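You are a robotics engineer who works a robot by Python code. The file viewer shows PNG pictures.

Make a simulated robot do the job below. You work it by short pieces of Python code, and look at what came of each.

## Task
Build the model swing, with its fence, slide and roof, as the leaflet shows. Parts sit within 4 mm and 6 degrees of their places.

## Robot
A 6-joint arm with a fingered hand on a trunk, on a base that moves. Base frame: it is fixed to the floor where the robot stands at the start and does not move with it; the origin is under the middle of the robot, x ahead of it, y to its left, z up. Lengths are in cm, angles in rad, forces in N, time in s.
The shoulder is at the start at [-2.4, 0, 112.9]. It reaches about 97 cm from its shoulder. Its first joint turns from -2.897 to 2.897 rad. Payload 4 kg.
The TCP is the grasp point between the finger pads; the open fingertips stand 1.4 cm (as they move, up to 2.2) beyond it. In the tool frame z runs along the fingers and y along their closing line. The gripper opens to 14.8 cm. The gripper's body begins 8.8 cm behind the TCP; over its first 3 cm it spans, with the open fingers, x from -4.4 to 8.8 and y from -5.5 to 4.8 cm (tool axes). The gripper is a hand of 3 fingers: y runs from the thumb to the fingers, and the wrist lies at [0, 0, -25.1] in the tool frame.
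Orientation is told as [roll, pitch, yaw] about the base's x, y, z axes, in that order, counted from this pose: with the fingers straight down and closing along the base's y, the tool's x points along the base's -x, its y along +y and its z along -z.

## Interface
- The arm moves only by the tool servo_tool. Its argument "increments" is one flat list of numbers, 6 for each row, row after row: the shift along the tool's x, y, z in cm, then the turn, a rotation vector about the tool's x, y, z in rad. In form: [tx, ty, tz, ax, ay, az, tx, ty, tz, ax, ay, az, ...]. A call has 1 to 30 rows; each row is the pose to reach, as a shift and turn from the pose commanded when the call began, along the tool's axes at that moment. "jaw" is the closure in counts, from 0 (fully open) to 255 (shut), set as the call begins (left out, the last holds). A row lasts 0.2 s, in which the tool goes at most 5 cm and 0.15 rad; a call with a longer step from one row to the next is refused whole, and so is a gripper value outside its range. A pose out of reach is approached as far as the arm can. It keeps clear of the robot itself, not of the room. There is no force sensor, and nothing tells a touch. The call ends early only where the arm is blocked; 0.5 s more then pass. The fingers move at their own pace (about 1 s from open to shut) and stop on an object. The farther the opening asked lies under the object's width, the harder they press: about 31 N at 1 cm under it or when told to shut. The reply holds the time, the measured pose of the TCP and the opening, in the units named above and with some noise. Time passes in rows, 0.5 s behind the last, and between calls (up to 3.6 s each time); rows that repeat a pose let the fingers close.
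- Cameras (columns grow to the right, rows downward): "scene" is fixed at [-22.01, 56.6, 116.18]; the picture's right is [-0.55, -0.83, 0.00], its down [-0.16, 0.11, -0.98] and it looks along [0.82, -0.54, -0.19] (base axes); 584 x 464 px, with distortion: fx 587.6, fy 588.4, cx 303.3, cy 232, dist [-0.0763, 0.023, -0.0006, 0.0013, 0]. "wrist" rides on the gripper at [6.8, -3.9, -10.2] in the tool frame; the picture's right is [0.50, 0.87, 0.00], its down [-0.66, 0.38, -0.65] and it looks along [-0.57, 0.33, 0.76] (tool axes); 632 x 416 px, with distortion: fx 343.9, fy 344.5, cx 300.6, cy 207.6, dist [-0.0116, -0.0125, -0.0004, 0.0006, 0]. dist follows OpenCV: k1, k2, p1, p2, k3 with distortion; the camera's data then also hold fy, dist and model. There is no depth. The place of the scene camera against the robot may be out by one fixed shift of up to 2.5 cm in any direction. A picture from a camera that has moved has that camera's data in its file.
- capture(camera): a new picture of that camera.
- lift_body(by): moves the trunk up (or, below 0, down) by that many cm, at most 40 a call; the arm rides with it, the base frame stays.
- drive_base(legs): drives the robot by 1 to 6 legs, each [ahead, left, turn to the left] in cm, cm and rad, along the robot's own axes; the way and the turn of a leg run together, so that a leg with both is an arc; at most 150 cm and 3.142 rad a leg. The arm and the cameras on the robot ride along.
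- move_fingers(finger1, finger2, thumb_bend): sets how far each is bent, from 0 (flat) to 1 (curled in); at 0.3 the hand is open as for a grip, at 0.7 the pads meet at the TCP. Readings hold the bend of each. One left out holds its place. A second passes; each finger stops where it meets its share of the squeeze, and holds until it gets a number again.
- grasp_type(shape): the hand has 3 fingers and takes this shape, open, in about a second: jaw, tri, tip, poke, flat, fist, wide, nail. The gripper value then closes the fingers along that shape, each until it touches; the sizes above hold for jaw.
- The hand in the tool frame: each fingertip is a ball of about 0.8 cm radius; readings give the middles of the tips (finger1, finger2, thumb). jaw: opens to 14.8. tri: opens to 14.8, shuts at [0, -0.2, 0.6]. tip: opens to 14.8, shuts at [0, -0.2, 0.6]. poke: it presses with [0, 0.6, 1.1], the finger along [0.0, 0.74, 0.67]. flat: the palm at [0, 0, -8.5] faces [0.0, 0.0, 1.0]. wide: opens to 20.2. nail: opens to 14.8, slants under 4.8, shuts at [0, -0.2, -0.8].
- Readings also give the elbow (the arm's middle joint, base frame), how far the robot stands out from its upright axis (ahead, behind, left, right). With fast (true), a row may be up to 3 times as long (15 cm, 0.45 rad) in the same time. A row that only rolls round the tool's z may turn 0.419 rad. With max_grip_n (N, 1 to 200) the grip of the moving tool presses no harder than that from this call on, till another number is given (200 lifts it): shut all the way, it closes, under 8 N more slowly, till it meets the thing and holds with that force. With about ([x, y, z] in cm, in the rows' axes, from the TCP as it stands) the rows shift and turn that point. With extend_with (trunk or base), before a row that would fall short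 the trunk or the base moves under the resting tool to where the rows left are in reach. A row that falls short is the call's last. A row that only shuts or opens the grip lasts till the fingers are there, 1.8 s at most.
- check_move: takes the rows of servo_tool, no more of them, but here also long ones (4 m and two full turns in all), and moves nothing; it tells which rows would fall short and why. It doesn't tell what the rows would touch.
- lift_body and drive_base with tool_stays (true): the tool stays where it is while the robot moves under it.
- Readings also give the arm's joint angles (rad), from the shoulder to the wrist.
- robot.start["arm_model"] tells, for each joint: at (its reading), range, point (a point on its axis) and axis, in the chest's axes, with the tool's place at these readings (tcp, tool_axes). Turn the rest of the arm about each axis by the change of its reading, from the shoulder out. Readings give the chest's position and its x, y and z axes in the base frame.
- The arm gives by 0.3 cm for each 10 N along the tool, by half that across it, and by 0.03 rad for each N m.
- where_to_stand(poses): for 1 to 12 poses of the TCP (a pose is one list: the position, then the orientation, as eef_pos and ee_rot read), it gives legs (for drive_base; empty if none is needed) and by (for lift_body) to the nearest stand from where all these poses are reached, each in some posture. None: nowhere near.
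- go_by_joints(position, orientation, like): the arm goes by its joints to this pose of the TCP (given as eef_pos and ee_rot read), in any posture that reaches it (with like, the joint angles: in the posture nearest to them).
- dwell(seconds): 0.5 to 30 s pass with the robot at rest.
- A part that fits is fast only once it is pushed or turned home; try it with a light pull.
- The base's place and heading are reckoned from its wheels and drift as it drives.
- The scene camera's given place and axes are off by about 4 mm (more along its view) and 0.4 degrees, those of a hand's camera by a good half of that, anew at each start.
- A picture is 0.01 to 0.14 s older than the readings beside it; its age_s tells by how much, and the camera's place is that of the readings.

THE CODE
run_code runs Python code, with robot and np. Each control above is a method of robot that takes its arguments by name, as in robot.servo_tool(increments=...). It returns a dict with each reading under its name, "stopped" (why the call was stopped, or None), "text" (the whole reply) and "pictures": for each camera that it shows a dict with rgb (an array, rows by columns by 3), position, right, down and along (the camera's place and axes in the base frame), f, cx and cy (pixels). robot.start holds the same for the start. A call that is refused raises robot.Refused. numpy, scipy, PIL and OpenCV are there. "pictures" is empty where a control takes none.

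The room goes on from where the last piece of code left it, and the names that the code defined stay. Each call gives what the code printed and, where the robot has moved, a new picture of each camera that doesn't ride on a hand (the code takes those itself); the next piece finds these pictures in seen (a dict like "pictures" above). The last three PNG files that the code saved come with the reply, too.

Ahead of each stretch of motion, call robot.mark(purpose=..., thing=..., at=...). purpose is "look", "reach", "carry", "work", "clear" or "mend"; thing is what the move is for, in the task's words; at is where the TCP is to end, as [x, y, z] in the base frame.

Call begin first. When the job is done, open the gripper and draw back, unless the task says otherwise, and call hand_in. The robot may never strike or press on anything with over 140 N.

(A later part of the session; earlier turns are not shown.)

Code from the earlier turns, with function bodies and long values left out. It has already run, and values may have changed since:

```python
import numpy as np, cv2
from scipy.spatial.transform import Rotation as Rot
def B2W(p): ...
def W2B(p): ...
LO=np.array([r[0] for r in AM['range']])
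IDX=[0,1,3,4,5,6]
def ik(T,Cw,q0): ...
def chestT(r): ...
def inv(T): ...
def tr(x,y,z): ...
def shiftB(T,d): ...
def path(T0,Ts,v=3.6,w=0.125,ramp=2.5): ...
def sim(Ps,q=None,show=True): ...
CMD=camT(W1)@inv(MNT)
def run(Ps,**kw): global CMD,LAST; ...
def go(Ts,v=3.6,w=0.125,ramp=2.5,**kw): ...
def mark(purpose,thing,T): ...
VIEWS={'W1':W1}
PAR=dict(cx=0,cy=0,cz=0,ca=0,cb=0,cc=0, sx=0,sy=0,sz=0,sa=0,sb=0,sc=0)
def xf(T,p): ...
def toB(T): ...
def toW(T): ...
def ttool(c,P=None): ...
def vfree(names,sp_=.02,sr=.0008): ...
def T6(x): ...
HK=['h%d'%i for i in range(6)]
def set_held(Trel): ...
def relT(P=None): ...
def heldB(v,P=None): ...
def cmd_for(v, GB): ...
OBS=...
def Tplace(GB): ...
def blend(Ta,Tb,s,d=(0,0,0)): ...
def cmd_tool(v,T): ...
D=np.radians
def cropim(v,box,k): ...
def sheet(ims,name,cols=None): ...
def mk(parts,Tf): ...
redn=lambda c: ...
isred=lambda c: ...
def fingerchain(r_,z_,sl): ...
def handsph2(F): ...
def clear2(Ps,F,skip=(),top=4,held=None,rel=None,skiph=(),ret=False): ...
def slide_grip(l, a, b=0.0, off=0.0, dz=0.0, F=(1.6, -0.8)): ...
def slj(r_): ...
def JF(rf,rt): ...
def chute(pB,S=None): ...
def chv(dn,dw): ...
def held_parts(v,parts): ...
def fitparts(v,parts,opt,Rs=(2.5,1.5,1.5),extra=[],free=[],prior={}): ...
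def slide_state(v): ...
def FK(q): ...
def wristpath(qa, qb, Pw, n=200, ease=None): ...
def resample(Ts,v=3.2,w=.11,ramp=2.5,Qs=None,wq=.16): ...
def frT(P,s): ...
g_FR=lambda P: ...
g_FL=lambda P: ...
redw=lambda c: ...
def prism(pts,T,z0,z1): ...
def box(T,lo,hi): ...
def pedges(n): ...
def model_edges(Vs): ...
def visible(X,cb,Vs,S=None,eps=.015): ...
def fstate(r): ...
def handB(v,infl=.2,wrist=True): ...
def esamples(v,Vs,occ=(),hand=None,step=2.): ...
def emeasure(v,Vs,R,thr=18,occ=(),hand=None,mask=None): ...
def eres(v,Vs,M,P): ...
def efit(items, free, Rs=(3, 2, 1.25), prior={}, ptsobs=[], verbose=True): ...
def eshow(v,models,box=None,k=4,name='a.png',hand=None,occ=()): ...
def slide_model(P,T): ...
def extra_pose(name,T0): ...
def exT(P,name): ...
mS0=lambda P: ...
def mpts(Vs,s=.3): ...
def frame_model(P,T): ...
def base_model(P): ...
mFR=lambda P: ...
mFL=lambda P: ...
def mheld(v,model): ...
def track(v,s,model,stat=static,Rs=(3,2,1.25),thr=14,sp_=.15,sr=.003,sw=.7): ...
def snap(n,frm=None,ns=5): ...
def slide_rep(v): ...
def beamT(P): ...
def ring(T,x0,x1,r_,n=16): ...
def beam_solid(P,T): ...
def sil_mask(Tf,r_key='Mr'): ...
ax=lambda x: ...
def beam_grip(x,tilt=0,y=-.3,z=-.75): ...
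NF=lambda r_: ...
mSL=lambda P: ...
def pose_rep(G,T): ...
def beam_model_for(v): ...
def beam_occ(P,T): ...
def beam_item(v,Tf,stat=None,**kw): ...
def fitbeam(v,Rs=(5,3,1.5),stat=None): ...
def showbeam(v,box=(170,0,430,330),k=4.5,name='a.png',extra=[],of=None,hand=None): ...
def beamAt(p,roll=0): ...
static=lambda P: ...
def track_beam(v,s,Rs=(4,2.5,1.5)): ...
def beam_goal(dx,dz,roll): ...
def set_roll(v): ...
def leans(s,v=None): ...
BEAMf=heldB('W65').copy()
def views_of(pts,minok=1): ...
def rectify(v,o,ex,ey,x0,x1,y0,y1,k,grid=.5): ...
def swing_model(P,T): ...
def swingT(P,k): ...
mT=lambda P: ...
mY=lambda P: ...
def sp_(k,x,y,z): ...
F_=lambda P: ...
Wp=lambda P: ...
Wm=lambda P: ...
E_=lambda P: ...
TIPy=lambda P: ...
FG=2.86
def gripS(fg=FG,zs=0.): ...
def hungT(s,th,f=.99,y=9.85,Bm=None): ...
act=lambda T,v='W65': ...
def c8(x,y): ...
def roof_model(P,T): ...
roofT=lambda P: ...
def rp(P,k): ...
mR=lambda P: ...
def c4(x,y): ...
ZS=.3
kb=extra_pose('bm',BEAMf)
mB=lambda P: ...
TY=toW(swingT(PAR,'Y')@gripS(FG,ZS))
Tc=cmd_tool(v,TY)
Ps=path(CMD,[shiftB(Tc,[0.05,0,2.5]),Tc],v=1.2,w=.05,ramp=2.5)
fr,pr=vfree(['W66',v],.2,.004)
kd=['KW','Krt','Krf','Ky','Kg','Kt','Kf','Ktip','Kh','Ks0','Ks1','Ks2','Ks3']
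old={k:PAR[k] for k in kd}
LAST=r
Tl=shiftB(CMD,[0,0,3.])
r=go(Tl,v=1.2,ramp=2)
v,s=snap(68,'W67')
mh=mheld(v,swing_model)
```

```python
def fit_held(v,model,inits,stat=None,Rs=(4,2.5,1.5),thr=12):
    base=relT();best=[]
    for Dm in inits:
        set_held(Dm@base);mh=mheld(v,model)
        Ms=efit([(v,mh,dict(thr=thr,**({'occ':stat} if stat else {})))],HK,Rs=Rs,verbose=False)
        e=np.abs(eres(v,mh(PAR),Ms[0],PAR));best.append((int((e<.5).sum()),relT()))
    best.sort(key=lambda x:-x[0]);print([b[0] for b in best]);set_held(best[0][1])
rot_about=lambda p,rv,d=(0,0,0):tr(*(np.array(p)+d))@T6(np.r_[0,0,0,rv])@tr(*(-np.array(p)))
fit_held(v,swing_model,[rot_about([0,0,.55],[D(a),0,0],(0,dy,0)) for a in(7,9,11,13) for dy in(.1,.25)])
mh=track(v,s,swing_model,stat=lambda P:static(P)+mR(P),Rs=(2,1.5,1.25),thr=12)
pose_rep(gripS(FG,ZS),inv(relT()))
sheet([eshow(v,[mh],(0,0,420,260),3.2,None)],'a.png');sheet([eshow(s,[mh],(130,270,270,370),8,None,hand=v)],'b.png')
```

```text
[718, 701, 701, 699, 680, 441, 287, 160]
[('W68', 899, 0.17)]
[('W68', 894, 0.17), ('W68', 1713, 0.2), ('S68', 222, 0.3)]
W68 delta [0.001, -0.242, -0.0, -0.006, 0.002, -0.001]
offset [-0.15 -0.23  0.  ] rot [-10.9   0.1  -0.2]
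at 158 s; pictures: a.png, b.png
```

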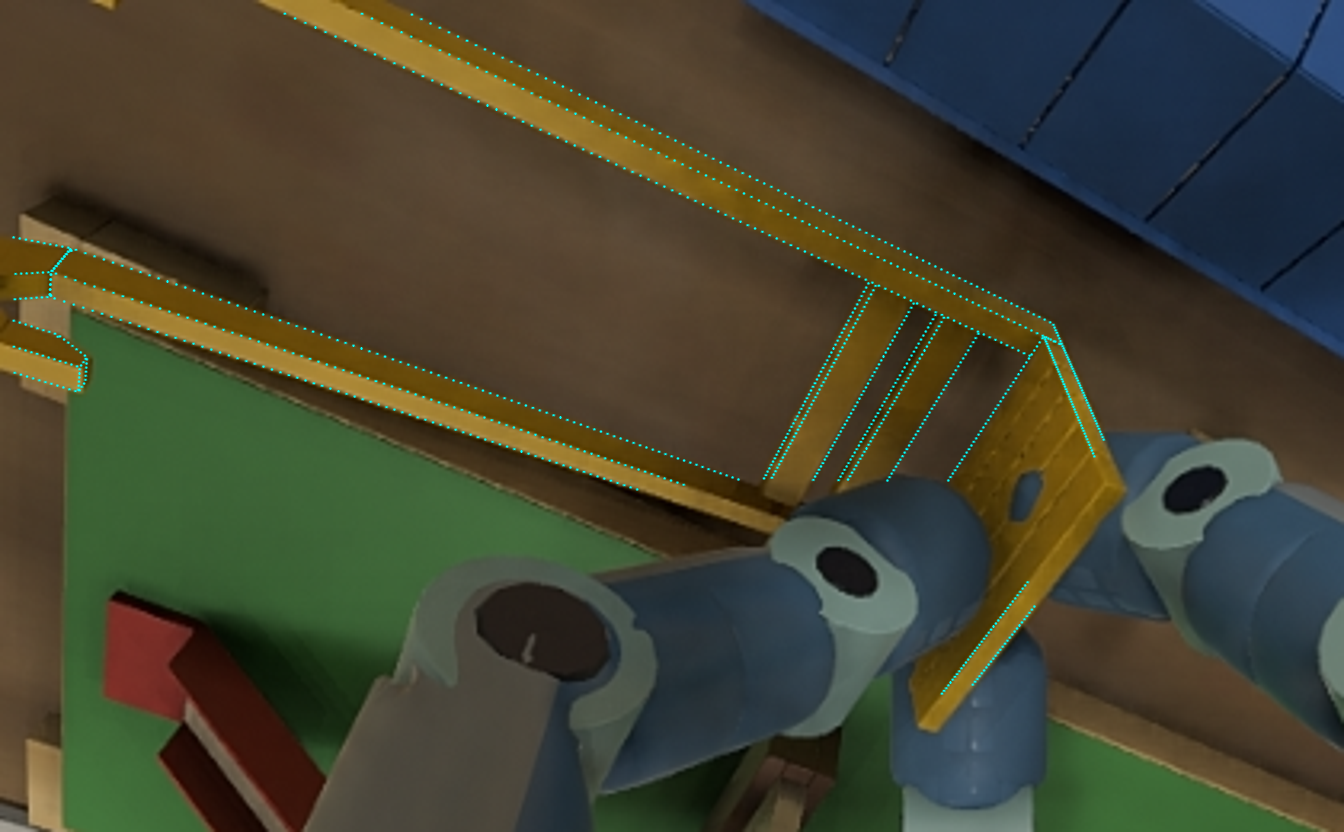

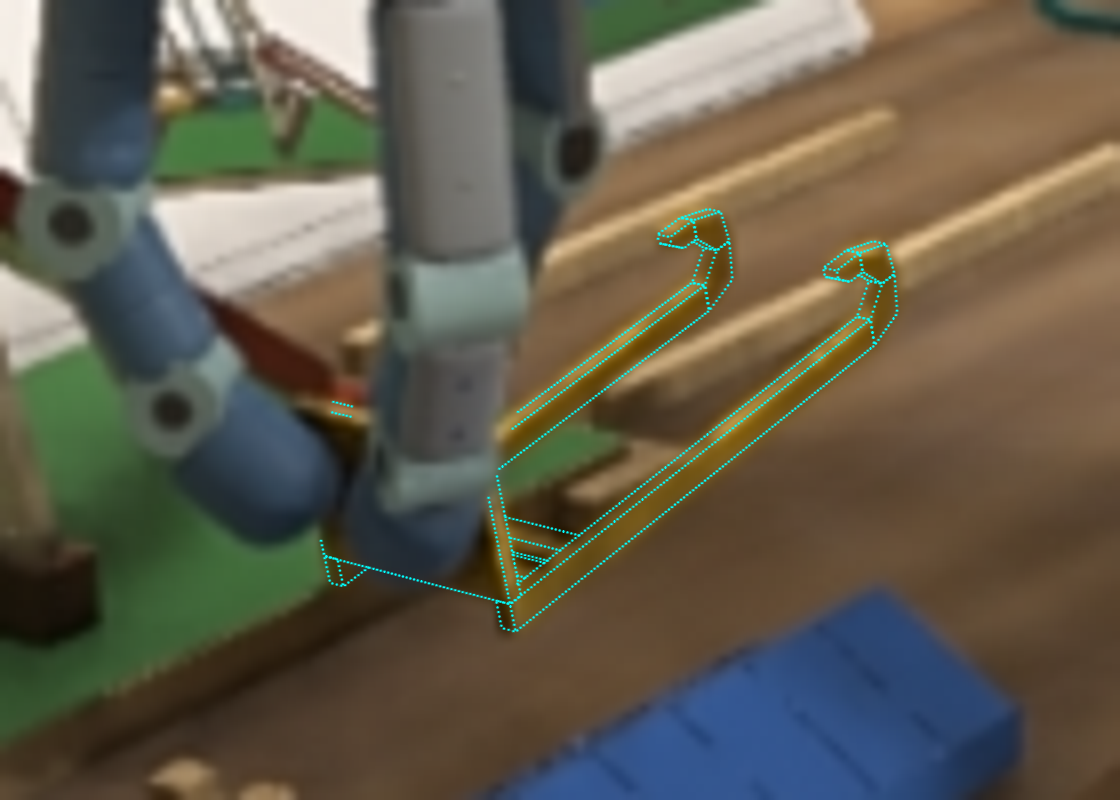

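```python
# settle beam model from scene
efit([beam_item('S66',lambda P:exT(P,'bm'),static),beam_item('S68',lambda P:exT(P,'bm'),static)],kb,Rs=(2,1.25),prior={k:(0,.05 if i<3 else .005) for i,k in enumerate(kb)})
print([round(PAR[k],3) for k in kb]);BEAMf=exT(PAR,'bm');print(BEAMf[:3,3],BEAMf[:3,0]);kb=extra_pose('bm',BEAMf)
OBS['beam']=mpts(mB(PAR),.15);OBS['roof']=mpts(mR(PAR),.25);OBS.pop('yellow',None)
SW=mpts(swing_model(PAR,np.eye(4)),.15)
H=lambda s,th,f,y:hungT(3.35*s,th,f,y)
Gpre=H(1,30,-1.3,11.7);Tp=cmd_for(v,Gpre);print(W2B(Tp[:3,3]))
Ta=blend(CMD,Tp,.08);Ta[:3,3]=B2W(np.array([53.6,6.3,93.8]))
Tb=blend(CMD,Tp,.5);Tb[:3,3]=B2W(np.array([52.3,13.5,95.]))
Ps=path(CMD,[Ta,Tb,Tp],v=2.2,w=.1,ramp=3);Q=sim(Ps);print(Q[:,IDX])
Pd=path(CMD,[Ta,Tb,Tp],v=.5,w=.03,ramp=1)
clear2([act(T,v) for T in Pd],fstate(LAST),held=SW,top=7)
for k in [(30,-1.3,11.7),(26,.8,11.7),(22,2.6,11.5),(12,2.6,8.5),(4,1.,8.5),(4,.99,9.79),(2,.99,9.79),(0,.99,9.79)]:
    print(k,W2B(Tplace(H(1,*k))[:3,3]),clear2([Tplace(H(1,*k))],fstate(LAST),held=SW,ret=True,top=4))
```

```text
[('S66', 237, 0.15), ('S68', 233, 0.15)]
[0.009, -0.074, -0.006, 0.0, -0.001, -0.0]
[ 65.77  12.66 100.51] [0.02 1.   0.01]
[56.8  16.84 92.8 ]
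n 21 maxerr 0.00 maxstep [0.05 0.02 0.02 0.12 0.01 0.03] end [-0.84  0.62  2.   -1.87  0.72 -0.61] min|q6| 0.71 margin 0.57
[[-0.45  0.53  1.76 -0.1   0.74 -1.02]
 [-0.48  0.52  1.77 -0.14  0.74 -1.01]
 [-0.52  0.49  1.78 -0.21  0.74 -0.99]
 [-0.56  0.49  1.8  -0.3   0.73 -0.96]
 [-0.61  0.48  1.81 -0.39  0.73 -0.93]
 [-0.65  0.48  1.82 -0.47  0.73 -0.9 ]
 [-0.69  0.48  1.83 -0.56  0.73 -0.88]
 [-0.73  0.49  1.84 -0.65  0.73 -0.86]
 [-0.77  0.5   1.84 -0.73  0.73 -0.84]
 [-0.8   0.5   1.85 -0.82  0.73 -0.82]
 [-0.82  0.51  1.86 -0.91  0.72 -0.81]
 [-0.84  0.52  1.87 -1.01  0.72 -0.8 ]
 [-0.85  0.53  1.89 -1.11  0.72 -0.78]
 [-0.86  0.54  1.9  -1.21  0.71 -0.76]
 [-0.87  0.55  1.92 -1.32  0.71 -0.74]
 [-0.87  0.57  1.94 -1.43  0.71 -0.71]
 [-0.87  0.58  1.95 -1.55  0.71 -0.68]
 [-0.86  0.6   1.97 -1.67  0.71 -0.65]
 [-0.85  0.61  1.99 -1.78  0.71 -0.63]
 [-0.84  0.62  1.99 -1.85  0.72 -0.61]
 [-0.84  0.62  2.   -1.87  0.72 -0.61]]
   part-beam (1.34, 60)
   part-frameL (1.99, 60)
   part-roof (2.16, 0)
   part-board (3.27, 0)
   hand-roof (3.78, 0, [1.3, 0.7, 0.7])
   hand-frameR (3.85, 0, [-4.3, 2.5, -4.1])
   part-sockL (3.89, 60)
(30, -1.3, 11.7) [56.57 16.68 92.81] [('part-beam', (1.34, 0)), ('part-frameL', (1.99, 0)), ('part-sockL', (3.89, 0)), ('part-plate', (3.9, 0))]
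(26, 0.8, 11.7) [59.02 16.65 91.26] [('part-beam', (0.61, 0)), ('part-sockL', (1.78, 0)), ('part-frameL', (1.86, 0)), ('hand-plate', (2.23, 0, [1.3, 0.7, 0.7]))]
(22, 2.6, 11.5) [61.43 16.61 90.32] [('hand-sockL', (0.86, 0, [-1.5, 0.9, 0.1])), ('part-beam', (0.91, 0)), ('hand-frameL', (1.18, 0, [-1.5, 0.9, 0.1])), ('hand-plate', (1.29, 0, [1.3, 0.7, 0.7]))]
(12, 2.6, 8.5) [63.89 16.55 92.65] [('hand-frameL', (0.14, 0, [-2.4, 1.4, -1.6])), ('part-beam', (0.65, 0)), ('part-frameL', (1.85, 0)), ('hand-sockL', (2.31, 0, [-2.8, 1.6, -2.1]))]
(4, 1.0, 8.5) [63.41 16.56 92.56] [('part-beam', (0.1, 0)), ('hand-frameL', (0.31, 0, [-2.4, 1.4, -1.6])), ('part-frameL', (1.85, 0)), ('hand-sockL', (1.92, 0, [-2.8, 1.6, -2.1]))]
(4, 0.99, 9.79) [63.32 16.57 91.28] [('part-beam', (0.03, 0)), ('hand-frameL', (0.15, 0, [-2.4, 1.4, -1.6])), ('hand-sockL', (0.7, 0, [-2.8, 1.6, -2.1])), ('hand-plate', (1.63, 0, [4.3, 2.5, -4.2]))]
(2, 0.99, 9.79) [63.64 16.56 91.19] [('hand-frameL', (-0.06, 0, [-2.8, 1.6, -2.1])), ('part-beam', (0.04, 0)), ('hand-sockL', (0.44, 0, [-2.8, 1.6, -2.1])), ('hand-plate', (1.31, 0, [4.3, 2.5, -4.2]))]
(0, 0.99, 9.79) [63.97 16.56 91.12] [('hand-frameL', (-0.33, 0, [-2.8, 1.6, -2.1])), ('part-beam', (0.05, 0)), ('hand-sockL', (0.2, 0, [-3.2, 1.8, -2.6])), ('hand-plate', (1.04, 0, [4.3, 2.5, -4.2]))]
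at 158 s; pictures: none, as the robot has not moved
```

```python
for k in [(26,2.5,11.4),(22,2.5,8.5),(18,2.5,8.5),(12,1.,8.5),(10,1.,8.5),(12,.99,9.79),(10,.99,9.79),(8,.99,9.79)]:
    print(k,W2B(Tplace(H(1,*k))[:3,3]),clear2([Tplace(H(1,*k))],fstate(LAST),ret=True,top=3),clear2([Tplace(H(1,*k))],JF(2,2.5),ret=True,top=1))
r=run(Ps);print(r['fingertips'])
v,s=snap(69,'W68')
statB=lambda P:static(P)+mR(P)
mh=mheld(v,swing_model)
sheet([eshow(v,[mh,static],(0,0,632,416),2.2,None)],'a.png');sheet([eshow(s,[mh,mB],(0,230,170,380),7,None,hand=v)],'b.png')
```

```text
(26, 2.5, 11.4) [60.68 16.62 90.79] [('hand-sockL', (1.39, 0, [-1.2, 0.7, 0.7])), ('hand-frameL', (1.65, 0, [-1.2, 0.7, 0.7])), ('hand-plate', (1.75, 0, [1.3, 0.7, 0.7]))] [('hand-sockL', (1.01, 0, [-1.7, 1.0, 0.6]))]
(22, 2.5, 8.5) [62.46 16.57 93.14] [('hand-frameL', (1.05, 0, [-1.8, 1.1, -0.4])), ('hand-beam', (2.95, 0, [-0.0, -4.5, -4.0])), ('hand-sockL', (3.12, 0, [-1.8, 1.1, -0.4]))] [('hand-frameL', (0.71, 0, [-2.0, 1.2, 0.0]))]
(18, 2.5, 8.5) [62.98 16.56 92.92] [('hand-frameL', (0.73, 0, [-2.1, 1.2, -1.0])), ('hand-sockL', (2.84, 0, [-2.1, 1.2, -1.0])), ('hand-beam', (2.95, 0, [-0.0, -4.5, -4.0]))] [('hand-frameL', (0.4, 0, [-2.3, 1.3, -0.6]))]
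(12, 1.0, 8.5) [62.33 16.57 92.98] [('hand-frameL', (1.0, 0, [-1.8, 1.1, -0.4])), ('hand-sockL', (2.79, 0, [-2.1, 1.2, -1.0])), ('hand-plate', (3.96, 0, [3.2, 1.9, -2.6]))] [('hand-frameL', (0.65, 0, [-2.0, 1.2, 0.0]))]
(10, 1.0, 8.5) [62.59 16.57 92.86] [('hand-frameL', (0.83, 0, [-1.8, 1.1, -0.4])), ('hand-sockL', (2.59, 0, [-2.1, 1.2, -1.0])), ('hand-plate', (3.71, 0, [3.6, 2.1, -3.1]))] [('hand-frameL', (0.52, 0, [-2.3, 1.3, -0.6]))]
(12, 0.99, 9.79) [62.05 16.59 91.72] [('hand-frameL', (0.96, 0, [-1.8, 1.1, -0.4])), ('hand-sockL', (1.66, 0, [-1.8, 1.1, -0.4])), ('hand-plate', (2.73, 0, [2.9, 1.7, -2.1]))] [('hand-frameL', (0.63, 0, [-2.0, 1.2, 0.0]))]
(10, 0.99, 9.79) [62.36 16.58 91.59] [('hand-frameL', (0.78, 0, [-1.8, 1.1, -0.4])), ('hand-sockL', (1.42, 0, [-2.1, 1.2, -1.0])), ('hand-plate', (2.47, 0, [3.2, 1.9, -2.6]))] [('hand-frameL', (0.45, 0, [-2.3, 1.3, -0.6]))]
(8, 0.99, 9.79) [62.68 16.58 91.48] [('hand-frameL', (0.57, 0, [-2.1, 1.2, -1.0])), ('hand-sockL', (1.21, 0, [-2.4, 1.4, -1.6])), ('hand-plate', (2.2, 0, [3.6, 2.1, -3.1]))] [('hand-frameL', (0.25, 0, [-2.3, 1.3, -0.6]))]
t 162.2 stop None posB [56.47 17.01 92.82] err [-0.34  0.17  0.02] rot [-0.003, -0.003, -0.003] w 0.31 bend [0.66, 0.66, 0.71] q [-0.845, 0.618, 0.0, 2.005, -1.876, 0.721, -0.602]
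[[1.22, 0.81, 0.71], [-1.16, 0.75, 0.56], [0.08, -0.45, 0.4]]
W69 tool-cmd [-0.07  0.17 -0.09] [-0.0022, -0.0038, -0.0027] sd [0. 0. 0.]
at 162 s; pictures: scene, a.png, b.png
```

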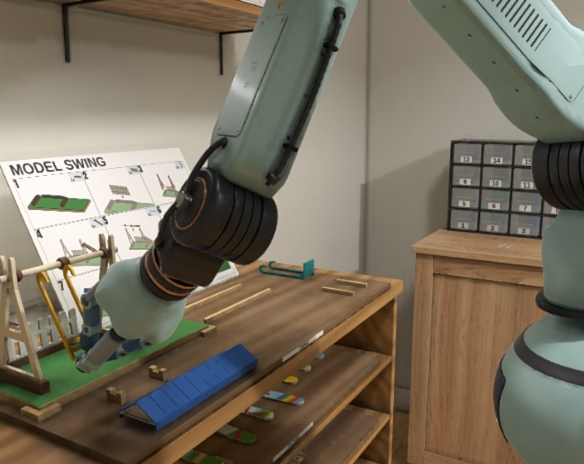

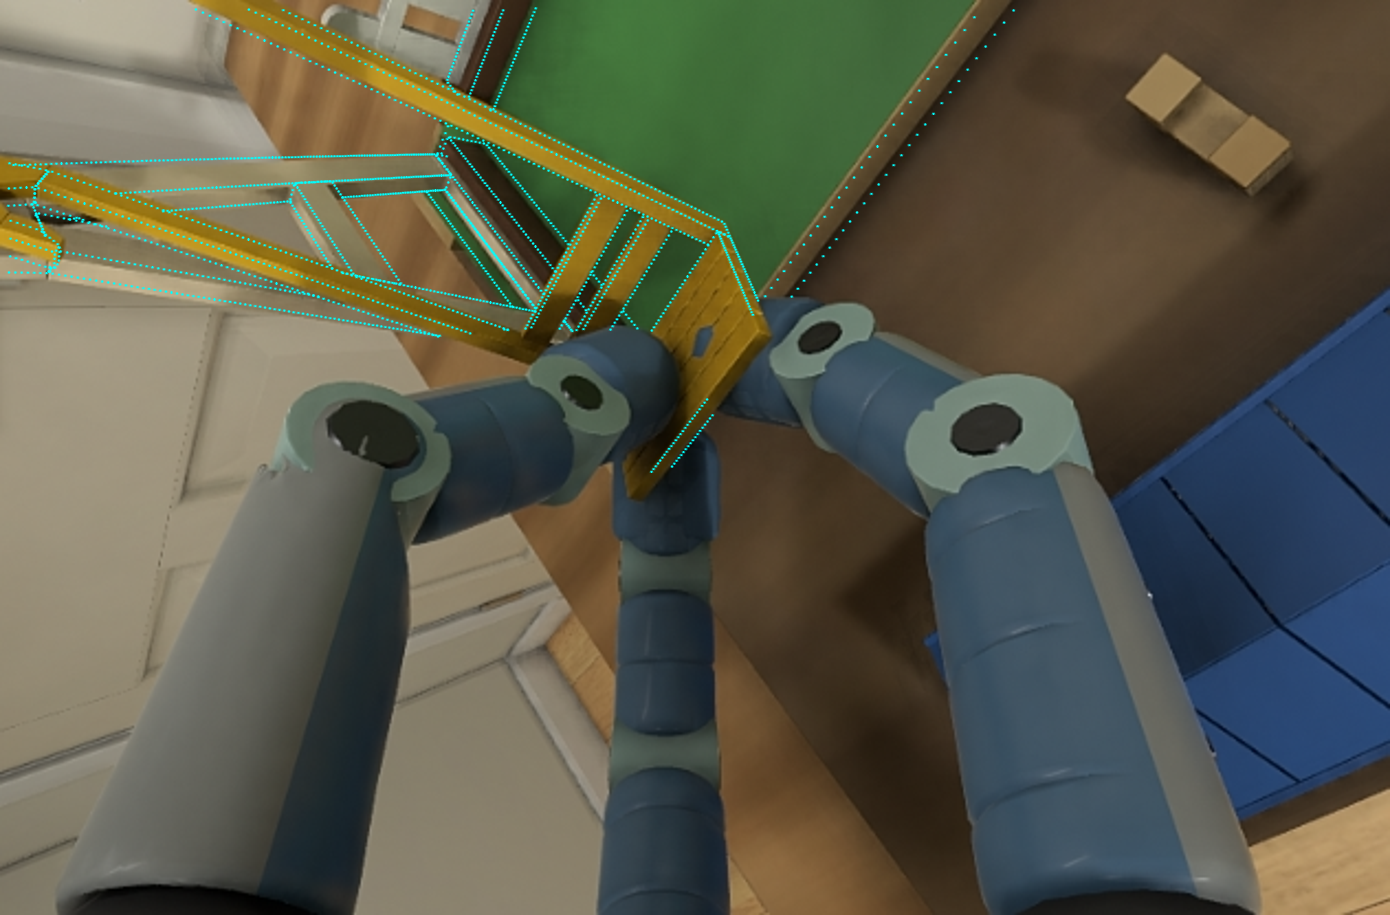

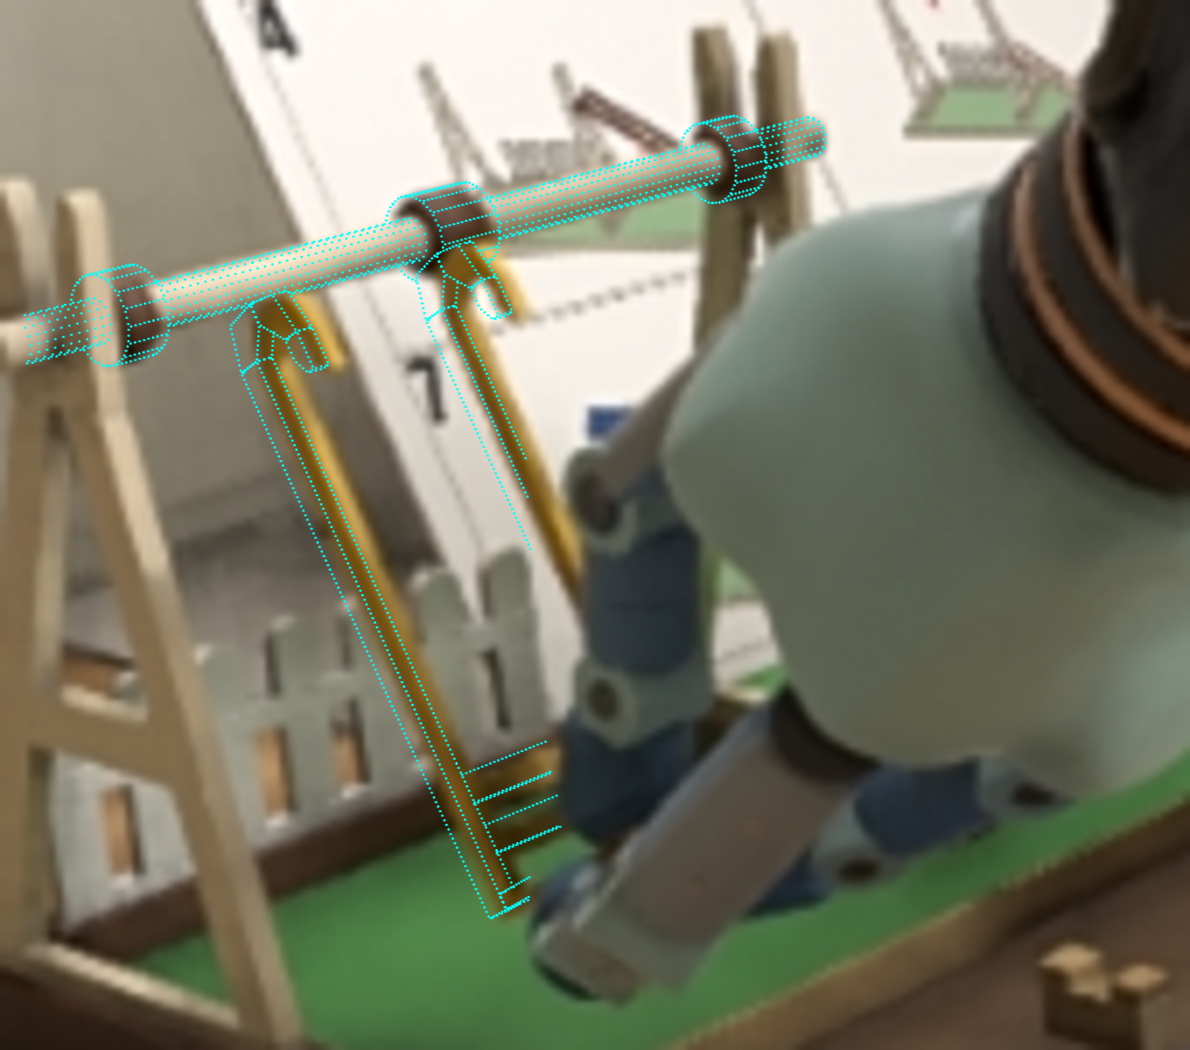

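```python
def fence_m(P): return []
statB=lambda P:static(P)+mR(P)
def trk(v,s,model=swing_model,stat=None,Rs=(2.5,1.5,1.25),sp_=.25,sr=.004,sw=1.,first=(3,2,1.25)):
    stat=stat or statB;mh=mheld(v,model);fr,pr=vfree([v],sp_,sr)
    efit([(v,mh,dict(thr=12))],HK,Rs=first,verbose=False);set_held(relT())
    efit([(v,stat,dict(thr=14,occ=mh))],fr,Rs=(5,3,2),prior=pr,verbose=False)
    oc=lambda P:stat(P)+mB(P)
    efit([(v,mh,dict(thr=12,occ=oc)),(v,stat,dict(thr=14,occ=mh))]+([(s,mh,dict(thr=12,occ=oc,hand=v,w=sw))] if s else []),fr+HK,Rs=Rs,prior=pr);set_held(relT());print(v,'delta',np.round([PAR[k] for k in fr],3).tolist());return mh
def hookrep(v,sg):
    Sw=heldB(v);Bm=exT(PAR,'bm');o=xf(inv(Sw),Bm[None,:3,3])[0];d=Sw[:3,:3].T@Bm[:3,0]
    out=[(o+d*(z-o[2])/d[2])[:2].round(2).tolist() for z in(1.85,-1.85)]
    hc=xf(inv(Bm)@Sw,np.array([[.99,9.79,0]]))[0]
    print('beam (f,y) at +v hook, -v hook',out,' s %.2f'%hc[0],'theta %.1f'%np.degrees(np.arcsin(Sw[2,0])))
mh=trk(v,s);hookrep(v,1);pose_rep(gripS(FG,ZS),inv(relT()))
sheet([eshow(v,[mh,static,mR],(0,0,632,300),2.2,None)],'a.png');sheet([eshow(s,[mh,mB],(10,245,110,370),9,None,hand=v)],'b.png')
```

```text
[('W69', 912, 0.2), ('W69', 1089, 0.28), ('S69', 231, 0.16)]
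W69 delta [0.304, -0.052, -0.024, -0.002, -0.008, 0.006]
beam (f,y) at +v hook, -v hook [[-1.06, 11.74], [-1.06, 11.78]]  s 3.27 theta 30.7
offset [-0.14 -0.22 -0.04] rot [-10.5  -0.1  -0.5]
at 162 s; pictures: a.png, b.png
```

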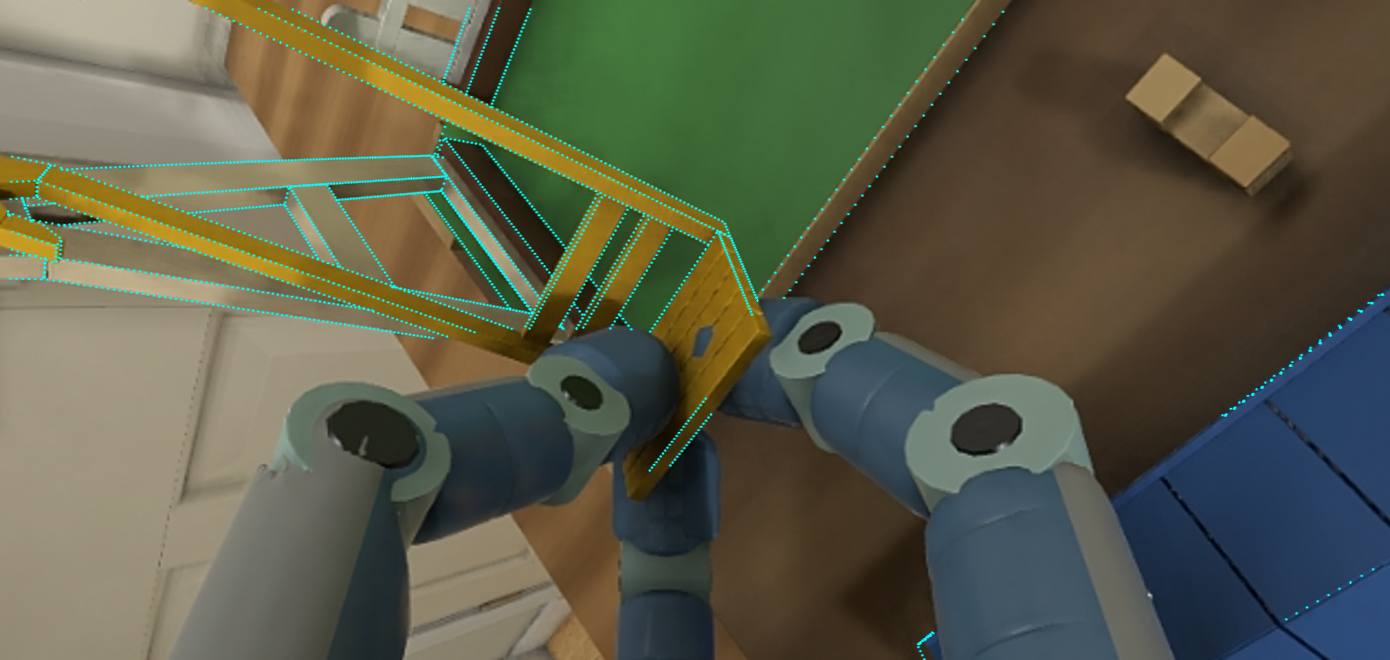

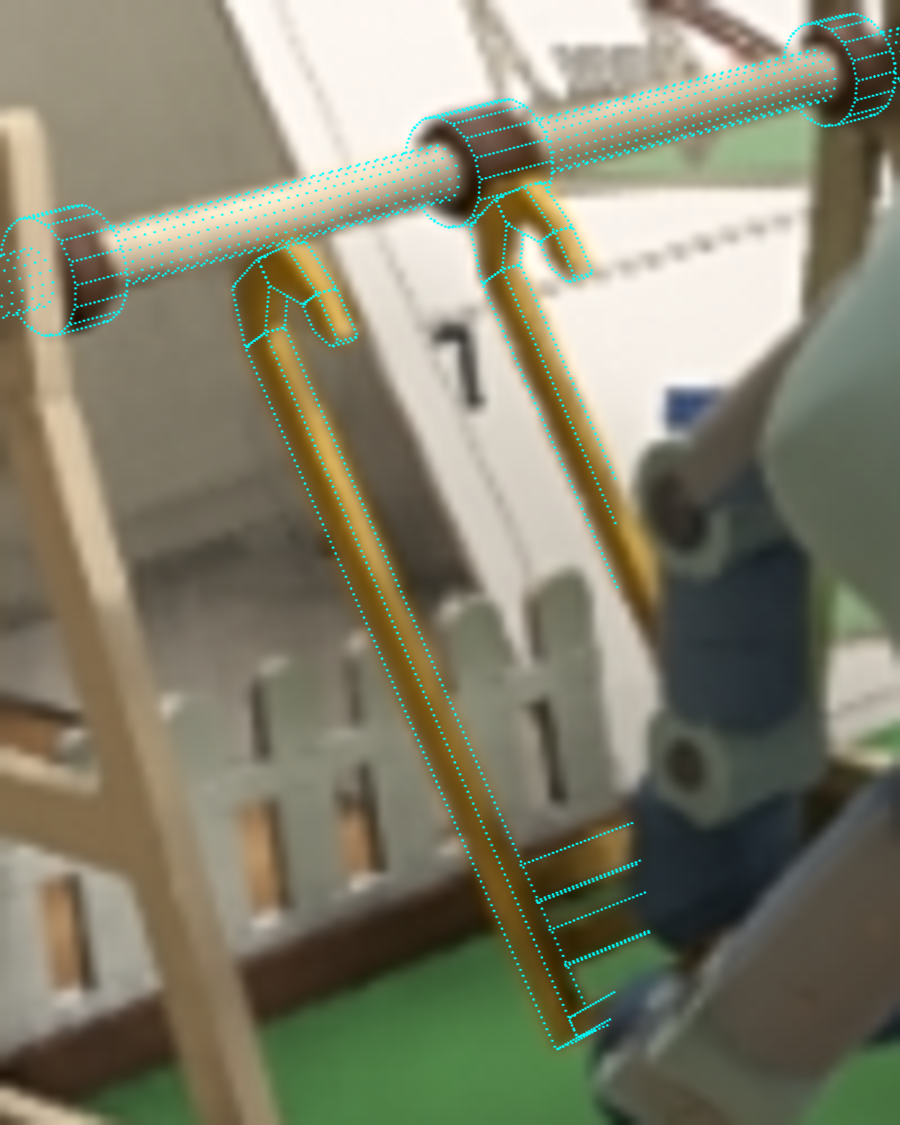

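```python
def hookpath(v,sg,keys,vv=.9,ww=.04,ramp=2):
    Ts=[cmd_for(v,H(sg,*k)) for k in keys];Ps=path(CMD,Ts,v=vv,w=ww,ramp=ramp);sim(Ps)
    Pd=[Ps[0]]+[blend(a,b,t) for a,b in zip([CMD]+Ps[:-1],Ps) for t in(.25,.5,.75,1)]
    L=clear2([act(T,v) for T in Pd],fstate(LAST),held=SW,top=6,ret=True);print(L)
    tr_=[]
    for T in Ps:
        Sw=toB(act(T,v))@relT();tr_.append(xf(inv(Sw),(BEAMf[:3,3]+sg*3.35*BEAMf[:3,0])[None])[0][:2].round(2).tolist())
    print(tr_);return Ps,L
Ps,L=hookpath(v,1,[(28,.9,11.8),(26,2.45,11.35),(23,2.8,9.9),(20,2.45,8.5),(13,1.2,8.35)])
if L[0][1][0]>.2:
    r=run(Ps);v,s=snap(70,'W69');mh=trk(v,s);hookrep(v,1);pose_rep(gripS(FG,ZS),inv(relT()))
    sheet([eshow(v,[mh,static,mB],(0,0,632,300),2.2,None)],'a.png');sheet([eshow(s,[mh,mB],(0,230,100,310),7,None,hand=v),cropim(s,(0,230,100,310),7)],'b.png')
```

```text
n 14 maxerr 0.00 maxstep [0.01 0.02 0.02 0.03 0.05 0.04] end [-0.8   0.78  1.92 -2.17  1.02 -0.39] min|q6| 0.72 margin 0.57
[('part-beam', (0.31, 56)), ('hand-frameL', (0.99, 44, [-1.8, 1.1, -0.6])), ('hand-sockL', (1.54, 28, [-1.5, 0.9, 0.0])), ('part-sockL', (1.55, 24)), ('hand-plate', (1.82, 24, [1.3, 0.7, 0.7])), ('part-frameL', (1.85, 30))]
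[[-0.89, 11.79], [-0.38, 11.85], [0.31, 11.87], [0.99, 11.78], [1.68, 11.64], [2.36, 11.4], [2.71, 10.81], [2.8, 10.01], [2.68, 9.14], [2.4, 8.49], [2.06, 8.42], [1.68, 8.37], [1.33, 8.35], [1.2, 8.35]]
t 165.2 stop None posB [62.21 16.78 93.16] err [-0.35  0.1  -0.04] rot [-0.0, -0.001, -0.002] w 0.31 bend [0.66, 0.66, 0.71] q [-0.806, 0.773, 0.0, 1.934, -2.164, 1.021, -0.384]
W70 tool-cmd [ 0.13  0.16 -0.11] [-0.001, -0.0006, -0.0018] sd [0. 0. 0.]
[('W70', 857, 0.22), ('W70', 624, 0.28), ('S70', 257, 0.22)]
W70 delta [0.166, -0.278, -0.096, -0.012, -0.004, 0.0]
beam (f,y) at +v hook, -v hook [[1.26, 8.24], [1.25, 8.21]]  s 3.31 theta 13.5
offset [-0.13 -0.23 -0.07] rot [-10.5  -0.   -0.5]
at 165 s; pictures: scene, a.png, b.png
```

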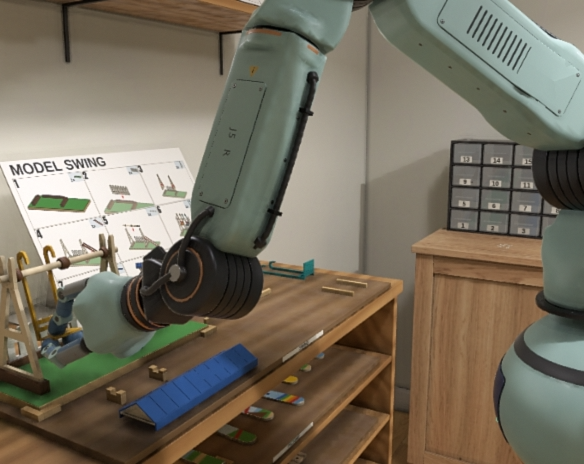

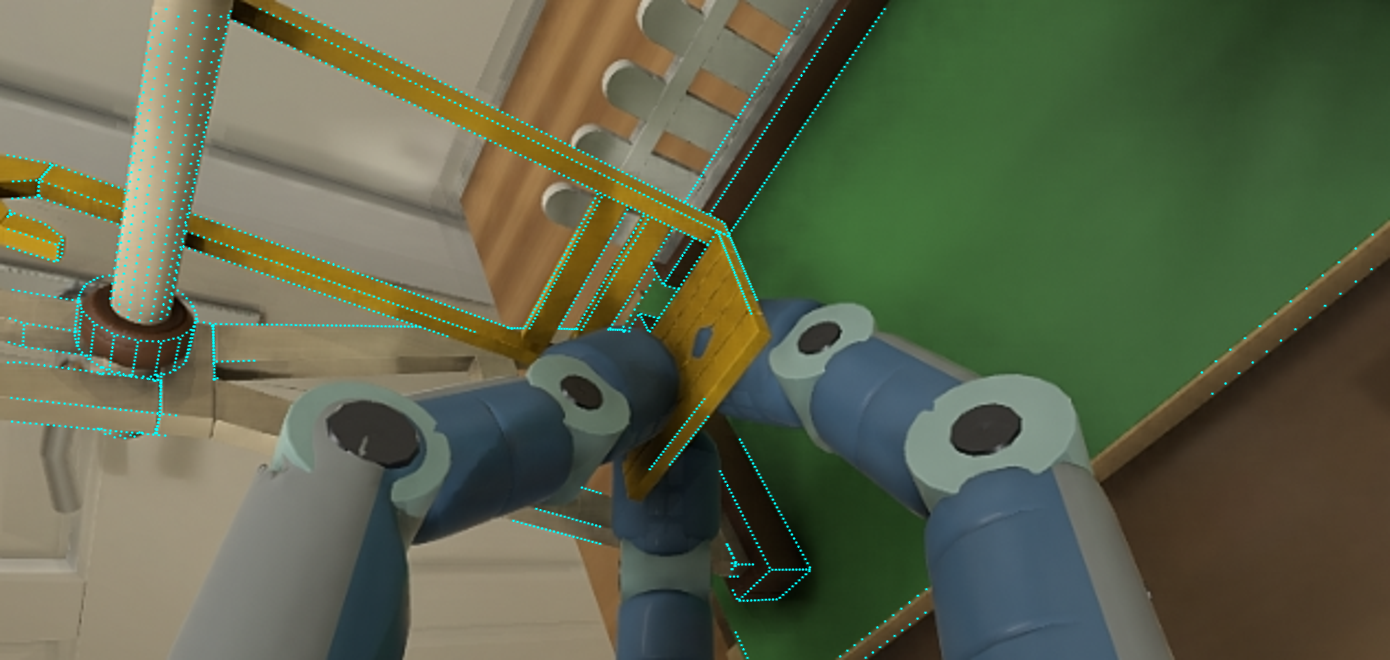

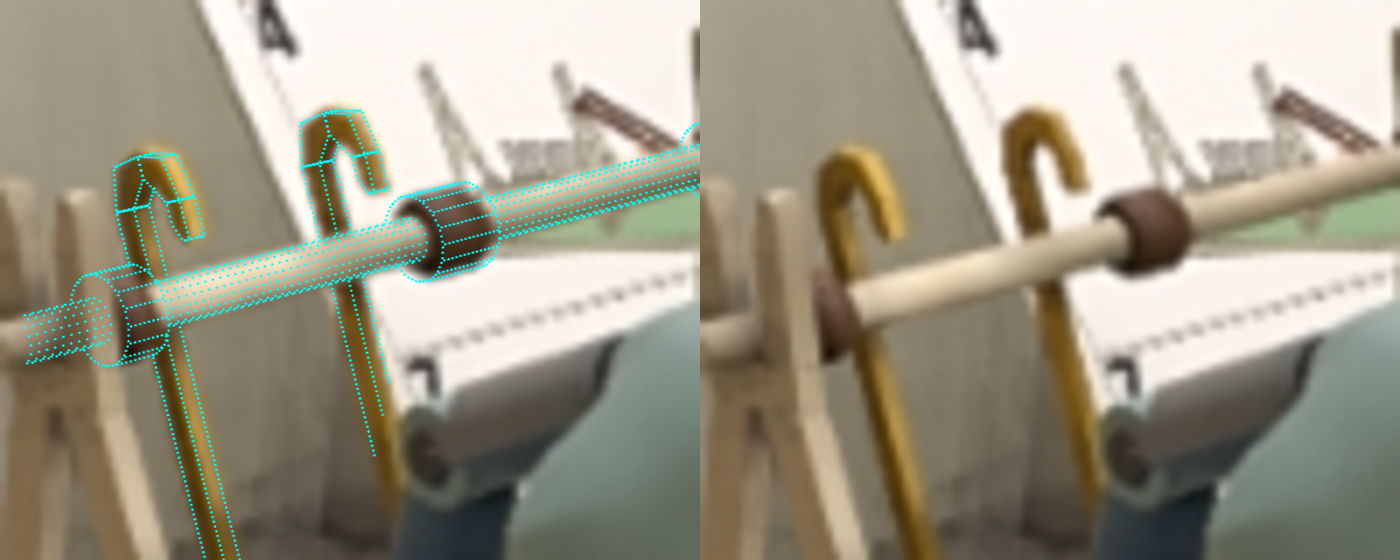

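```python
Ps,L=hookpath(v,1,[(12.5,.98,8.55),(11.5,.96,9.15),(10.5,.97,9.72)],vv=.35,ww=.02,ramp=1.5)
r=run(Ps);v,s=snap(71,'W70');mh=trk(v,s);hookrep(v,1);pose_rep(gripS(FG,ZS),inv(relT()))
sheet([eshow(v,[mh,static,mB],(0,0,632,300),2.2,None)],'a.png');sheet([eshow(s,[mh,mB],(0,230,100,310),7,None,hand=v),cropim(s,(0,230,100,310),7),cropim(v,(0,0,100,190),3)],'b.png')
```

```text
n 7 maxerr 0.00 maxstep [0.   0.01 0.01 0.01 0.02 0.02] end [-0.81  0.84  1.91 -2.21  1.1  -0.32] min|q6| 1.02 margin 0.64
[('part-beam', (0.06, 28)), ('hand-frameL', (0.94, 28, [-1.8, 1.1, -0.6])), ('hand-sockL', (1.61, 28, [-2.2, 1.2, -1.1])), ('part-frameL', (1.86, 28)), ('hand-plate', (2.62, 28, [3.2, 1.9, -2.6])), ('part-sockL', (2.63, 28))]
[[1.17, 8.3], [0.98, 8.54], [0.97, 8.82], [0.96, 9.09], [0.96, 9.36], [0.97, 9.63], [0.97, 9.72]]
t 166.9 stop None posB [62.09 16.88 91.55] err [-0.33  0.07 -0.07] rot [0.001, 0.0, 0.003] w 0.3 bend [0.66, 0.66, 0.71] q [-0.812, 0.84, 0.0, 1.923, -2.208, 1.105, -0.309]
W71 tool-cmd [-0.12  0.11 -0.01] [0.0009, -0.0018, 0.0015] sd [0. 0. 0.]
[('W71', 824, 0.23), ('W71', 699, 0.32), ('S71', 239, 0.22)]
W71 delta [0.39, -0.211, -0.254, -0.012, -0.004, 0.003]
beam (f,y) at +v hook, -v hook [[0.98, 9.74], [0.99, 9.75]]  s 3.33 theta 10.7
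offset [-0.13 -0.22 -0.09] rot [-10.1   0.1  -0.5]
at 167 s; pictures: scene, a.png, b.png
```

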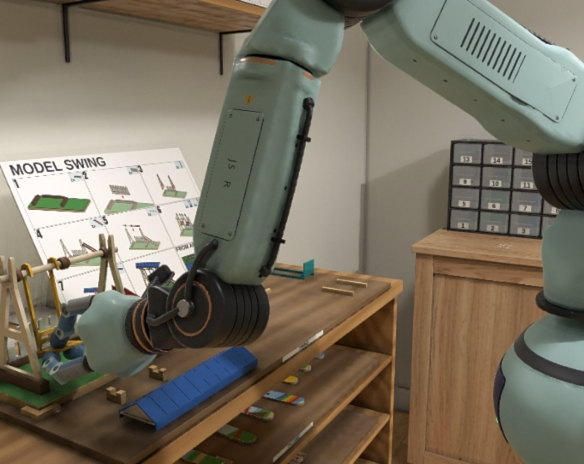

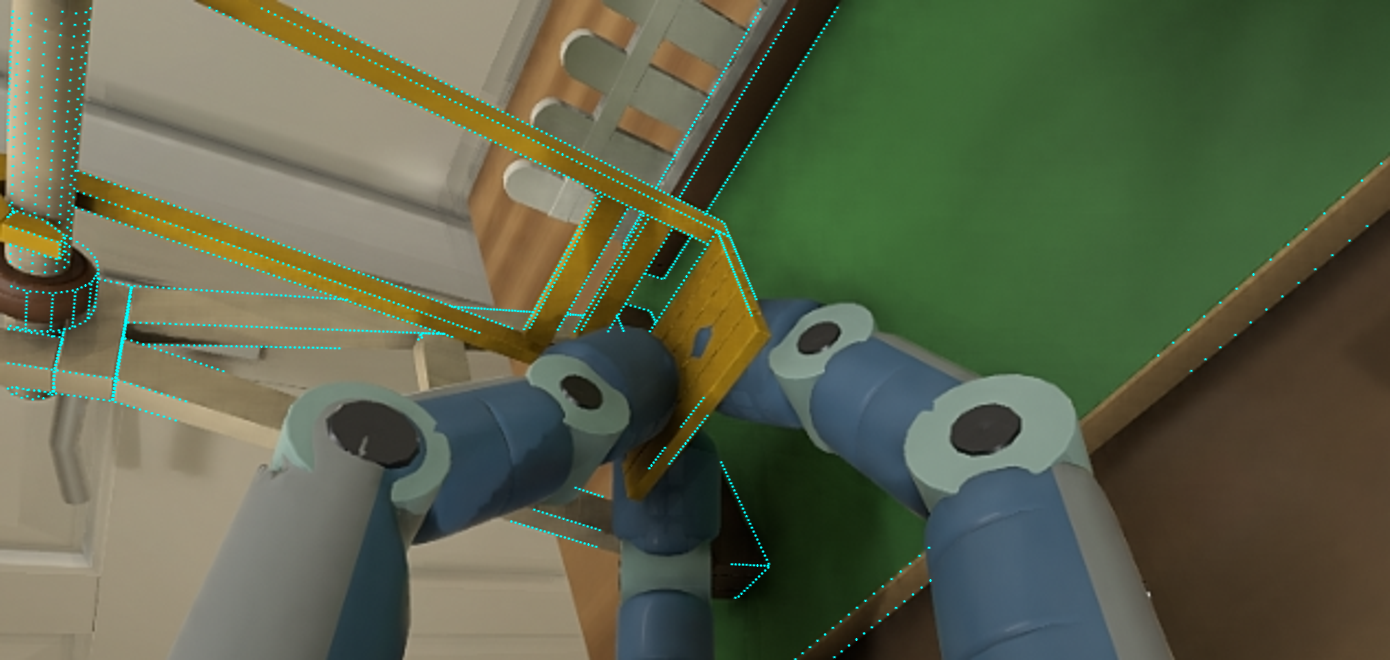

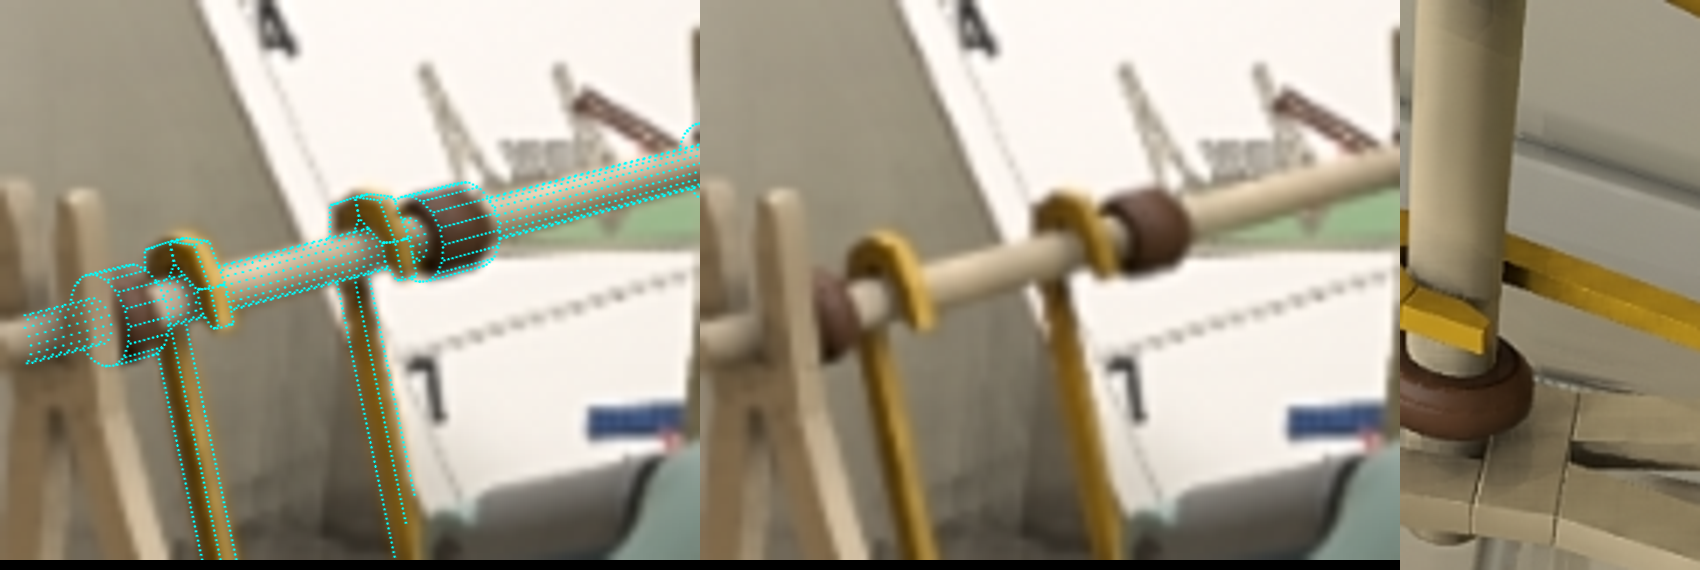

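```python
Cw=chestT(LAST);qn=np.array(LAST['joint angles']);print(robot.start['arm_model'] if False else [j['range'] for j in robot.start['arm_model']['joints']] if 'joints' in robot.start['arm_model'] else robot.start['arm_model'].keys())
def gripO(psi,phi=0,yaw=0,fg=FG,zs=0.):
    # oblique pinch: turn about the ball centres
    return gripS(fg,zs)@tr(0,0,.6)@T6(np.r_[0,0,0,Rot.from_euler('YXZ',[D(psi),D(phi),D(yaw)]).as_rotvec()])@tr(0,0,-.6)
LO0=LO.copy();LO[6]=-4
for psi in(15,20,25,30,35):
    o=[]
    for phi in(0,5,10):
        T=swingT(PAR,'T')@gripO(psi,phi);q,e=ik(toW(T),Cw,[.44,.7,0,1.5,-.7,.8,-2.9]);q2,e=ik(shiftB(toW(T),[0,0,4]),Cw,q);o.append((q[[4,5,6]].round(2).tolist(),round(q2[6],2)))
    print(psi,T[:3,2],o)
LO[:]=LO0
```

```text
dict_keys(['at', 'range', 'point', 'axis', 'slides', 'tcp', 'tool_axes'])
15 [ 0.17 -0.26 -0.95] [([-0.34, 0.67, -3.19], np.float64(-3.23)), ([-0.35, 0.53, -3.18], np.float64(-3.23)), ([-0.37, 0.39, -3.17], np.float64(-3.24))]
20 [ 0.17 -0.34 -0.93] [([-0.5, 0.66, -3.02], np.float64(-3.08)), ([-0.56, 0.53, -2.97], np.float64(-3.04)), ([-0.65, 0.39, -2.88], np.float64(-3.0))]
25 [ 0.16 -0.42 -0.89] [([-0.66, 0.67, -2.85], np.float64(-2.92)), ([-0.76, 0.55, -2.76], np.float64(-2.86)), ([-0.91, 0.43, -2.62], np.float64(-2.76))]
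30 [ 0.16 -0.5  -0.85] [([-0.81, 0.7, -2.69], np.float64(-2.77)), ([-0.93, 0.59, -2.57], np.float64(-2.68)), ([-1.11, 0.48, -2.41], np.float64(-2.55))]
35 [ 0.16 -0.57 -0.81] [([-0.94, 0.74, -2.55], np.float64(-2.63)), ([-1.08, 0.64, -2.42], np.float64(-2.53)), ([-1.27, 0.56, -2.25], np.float64(-2.38))]
at 167 s; pictures: none, as the robot has not moved
```

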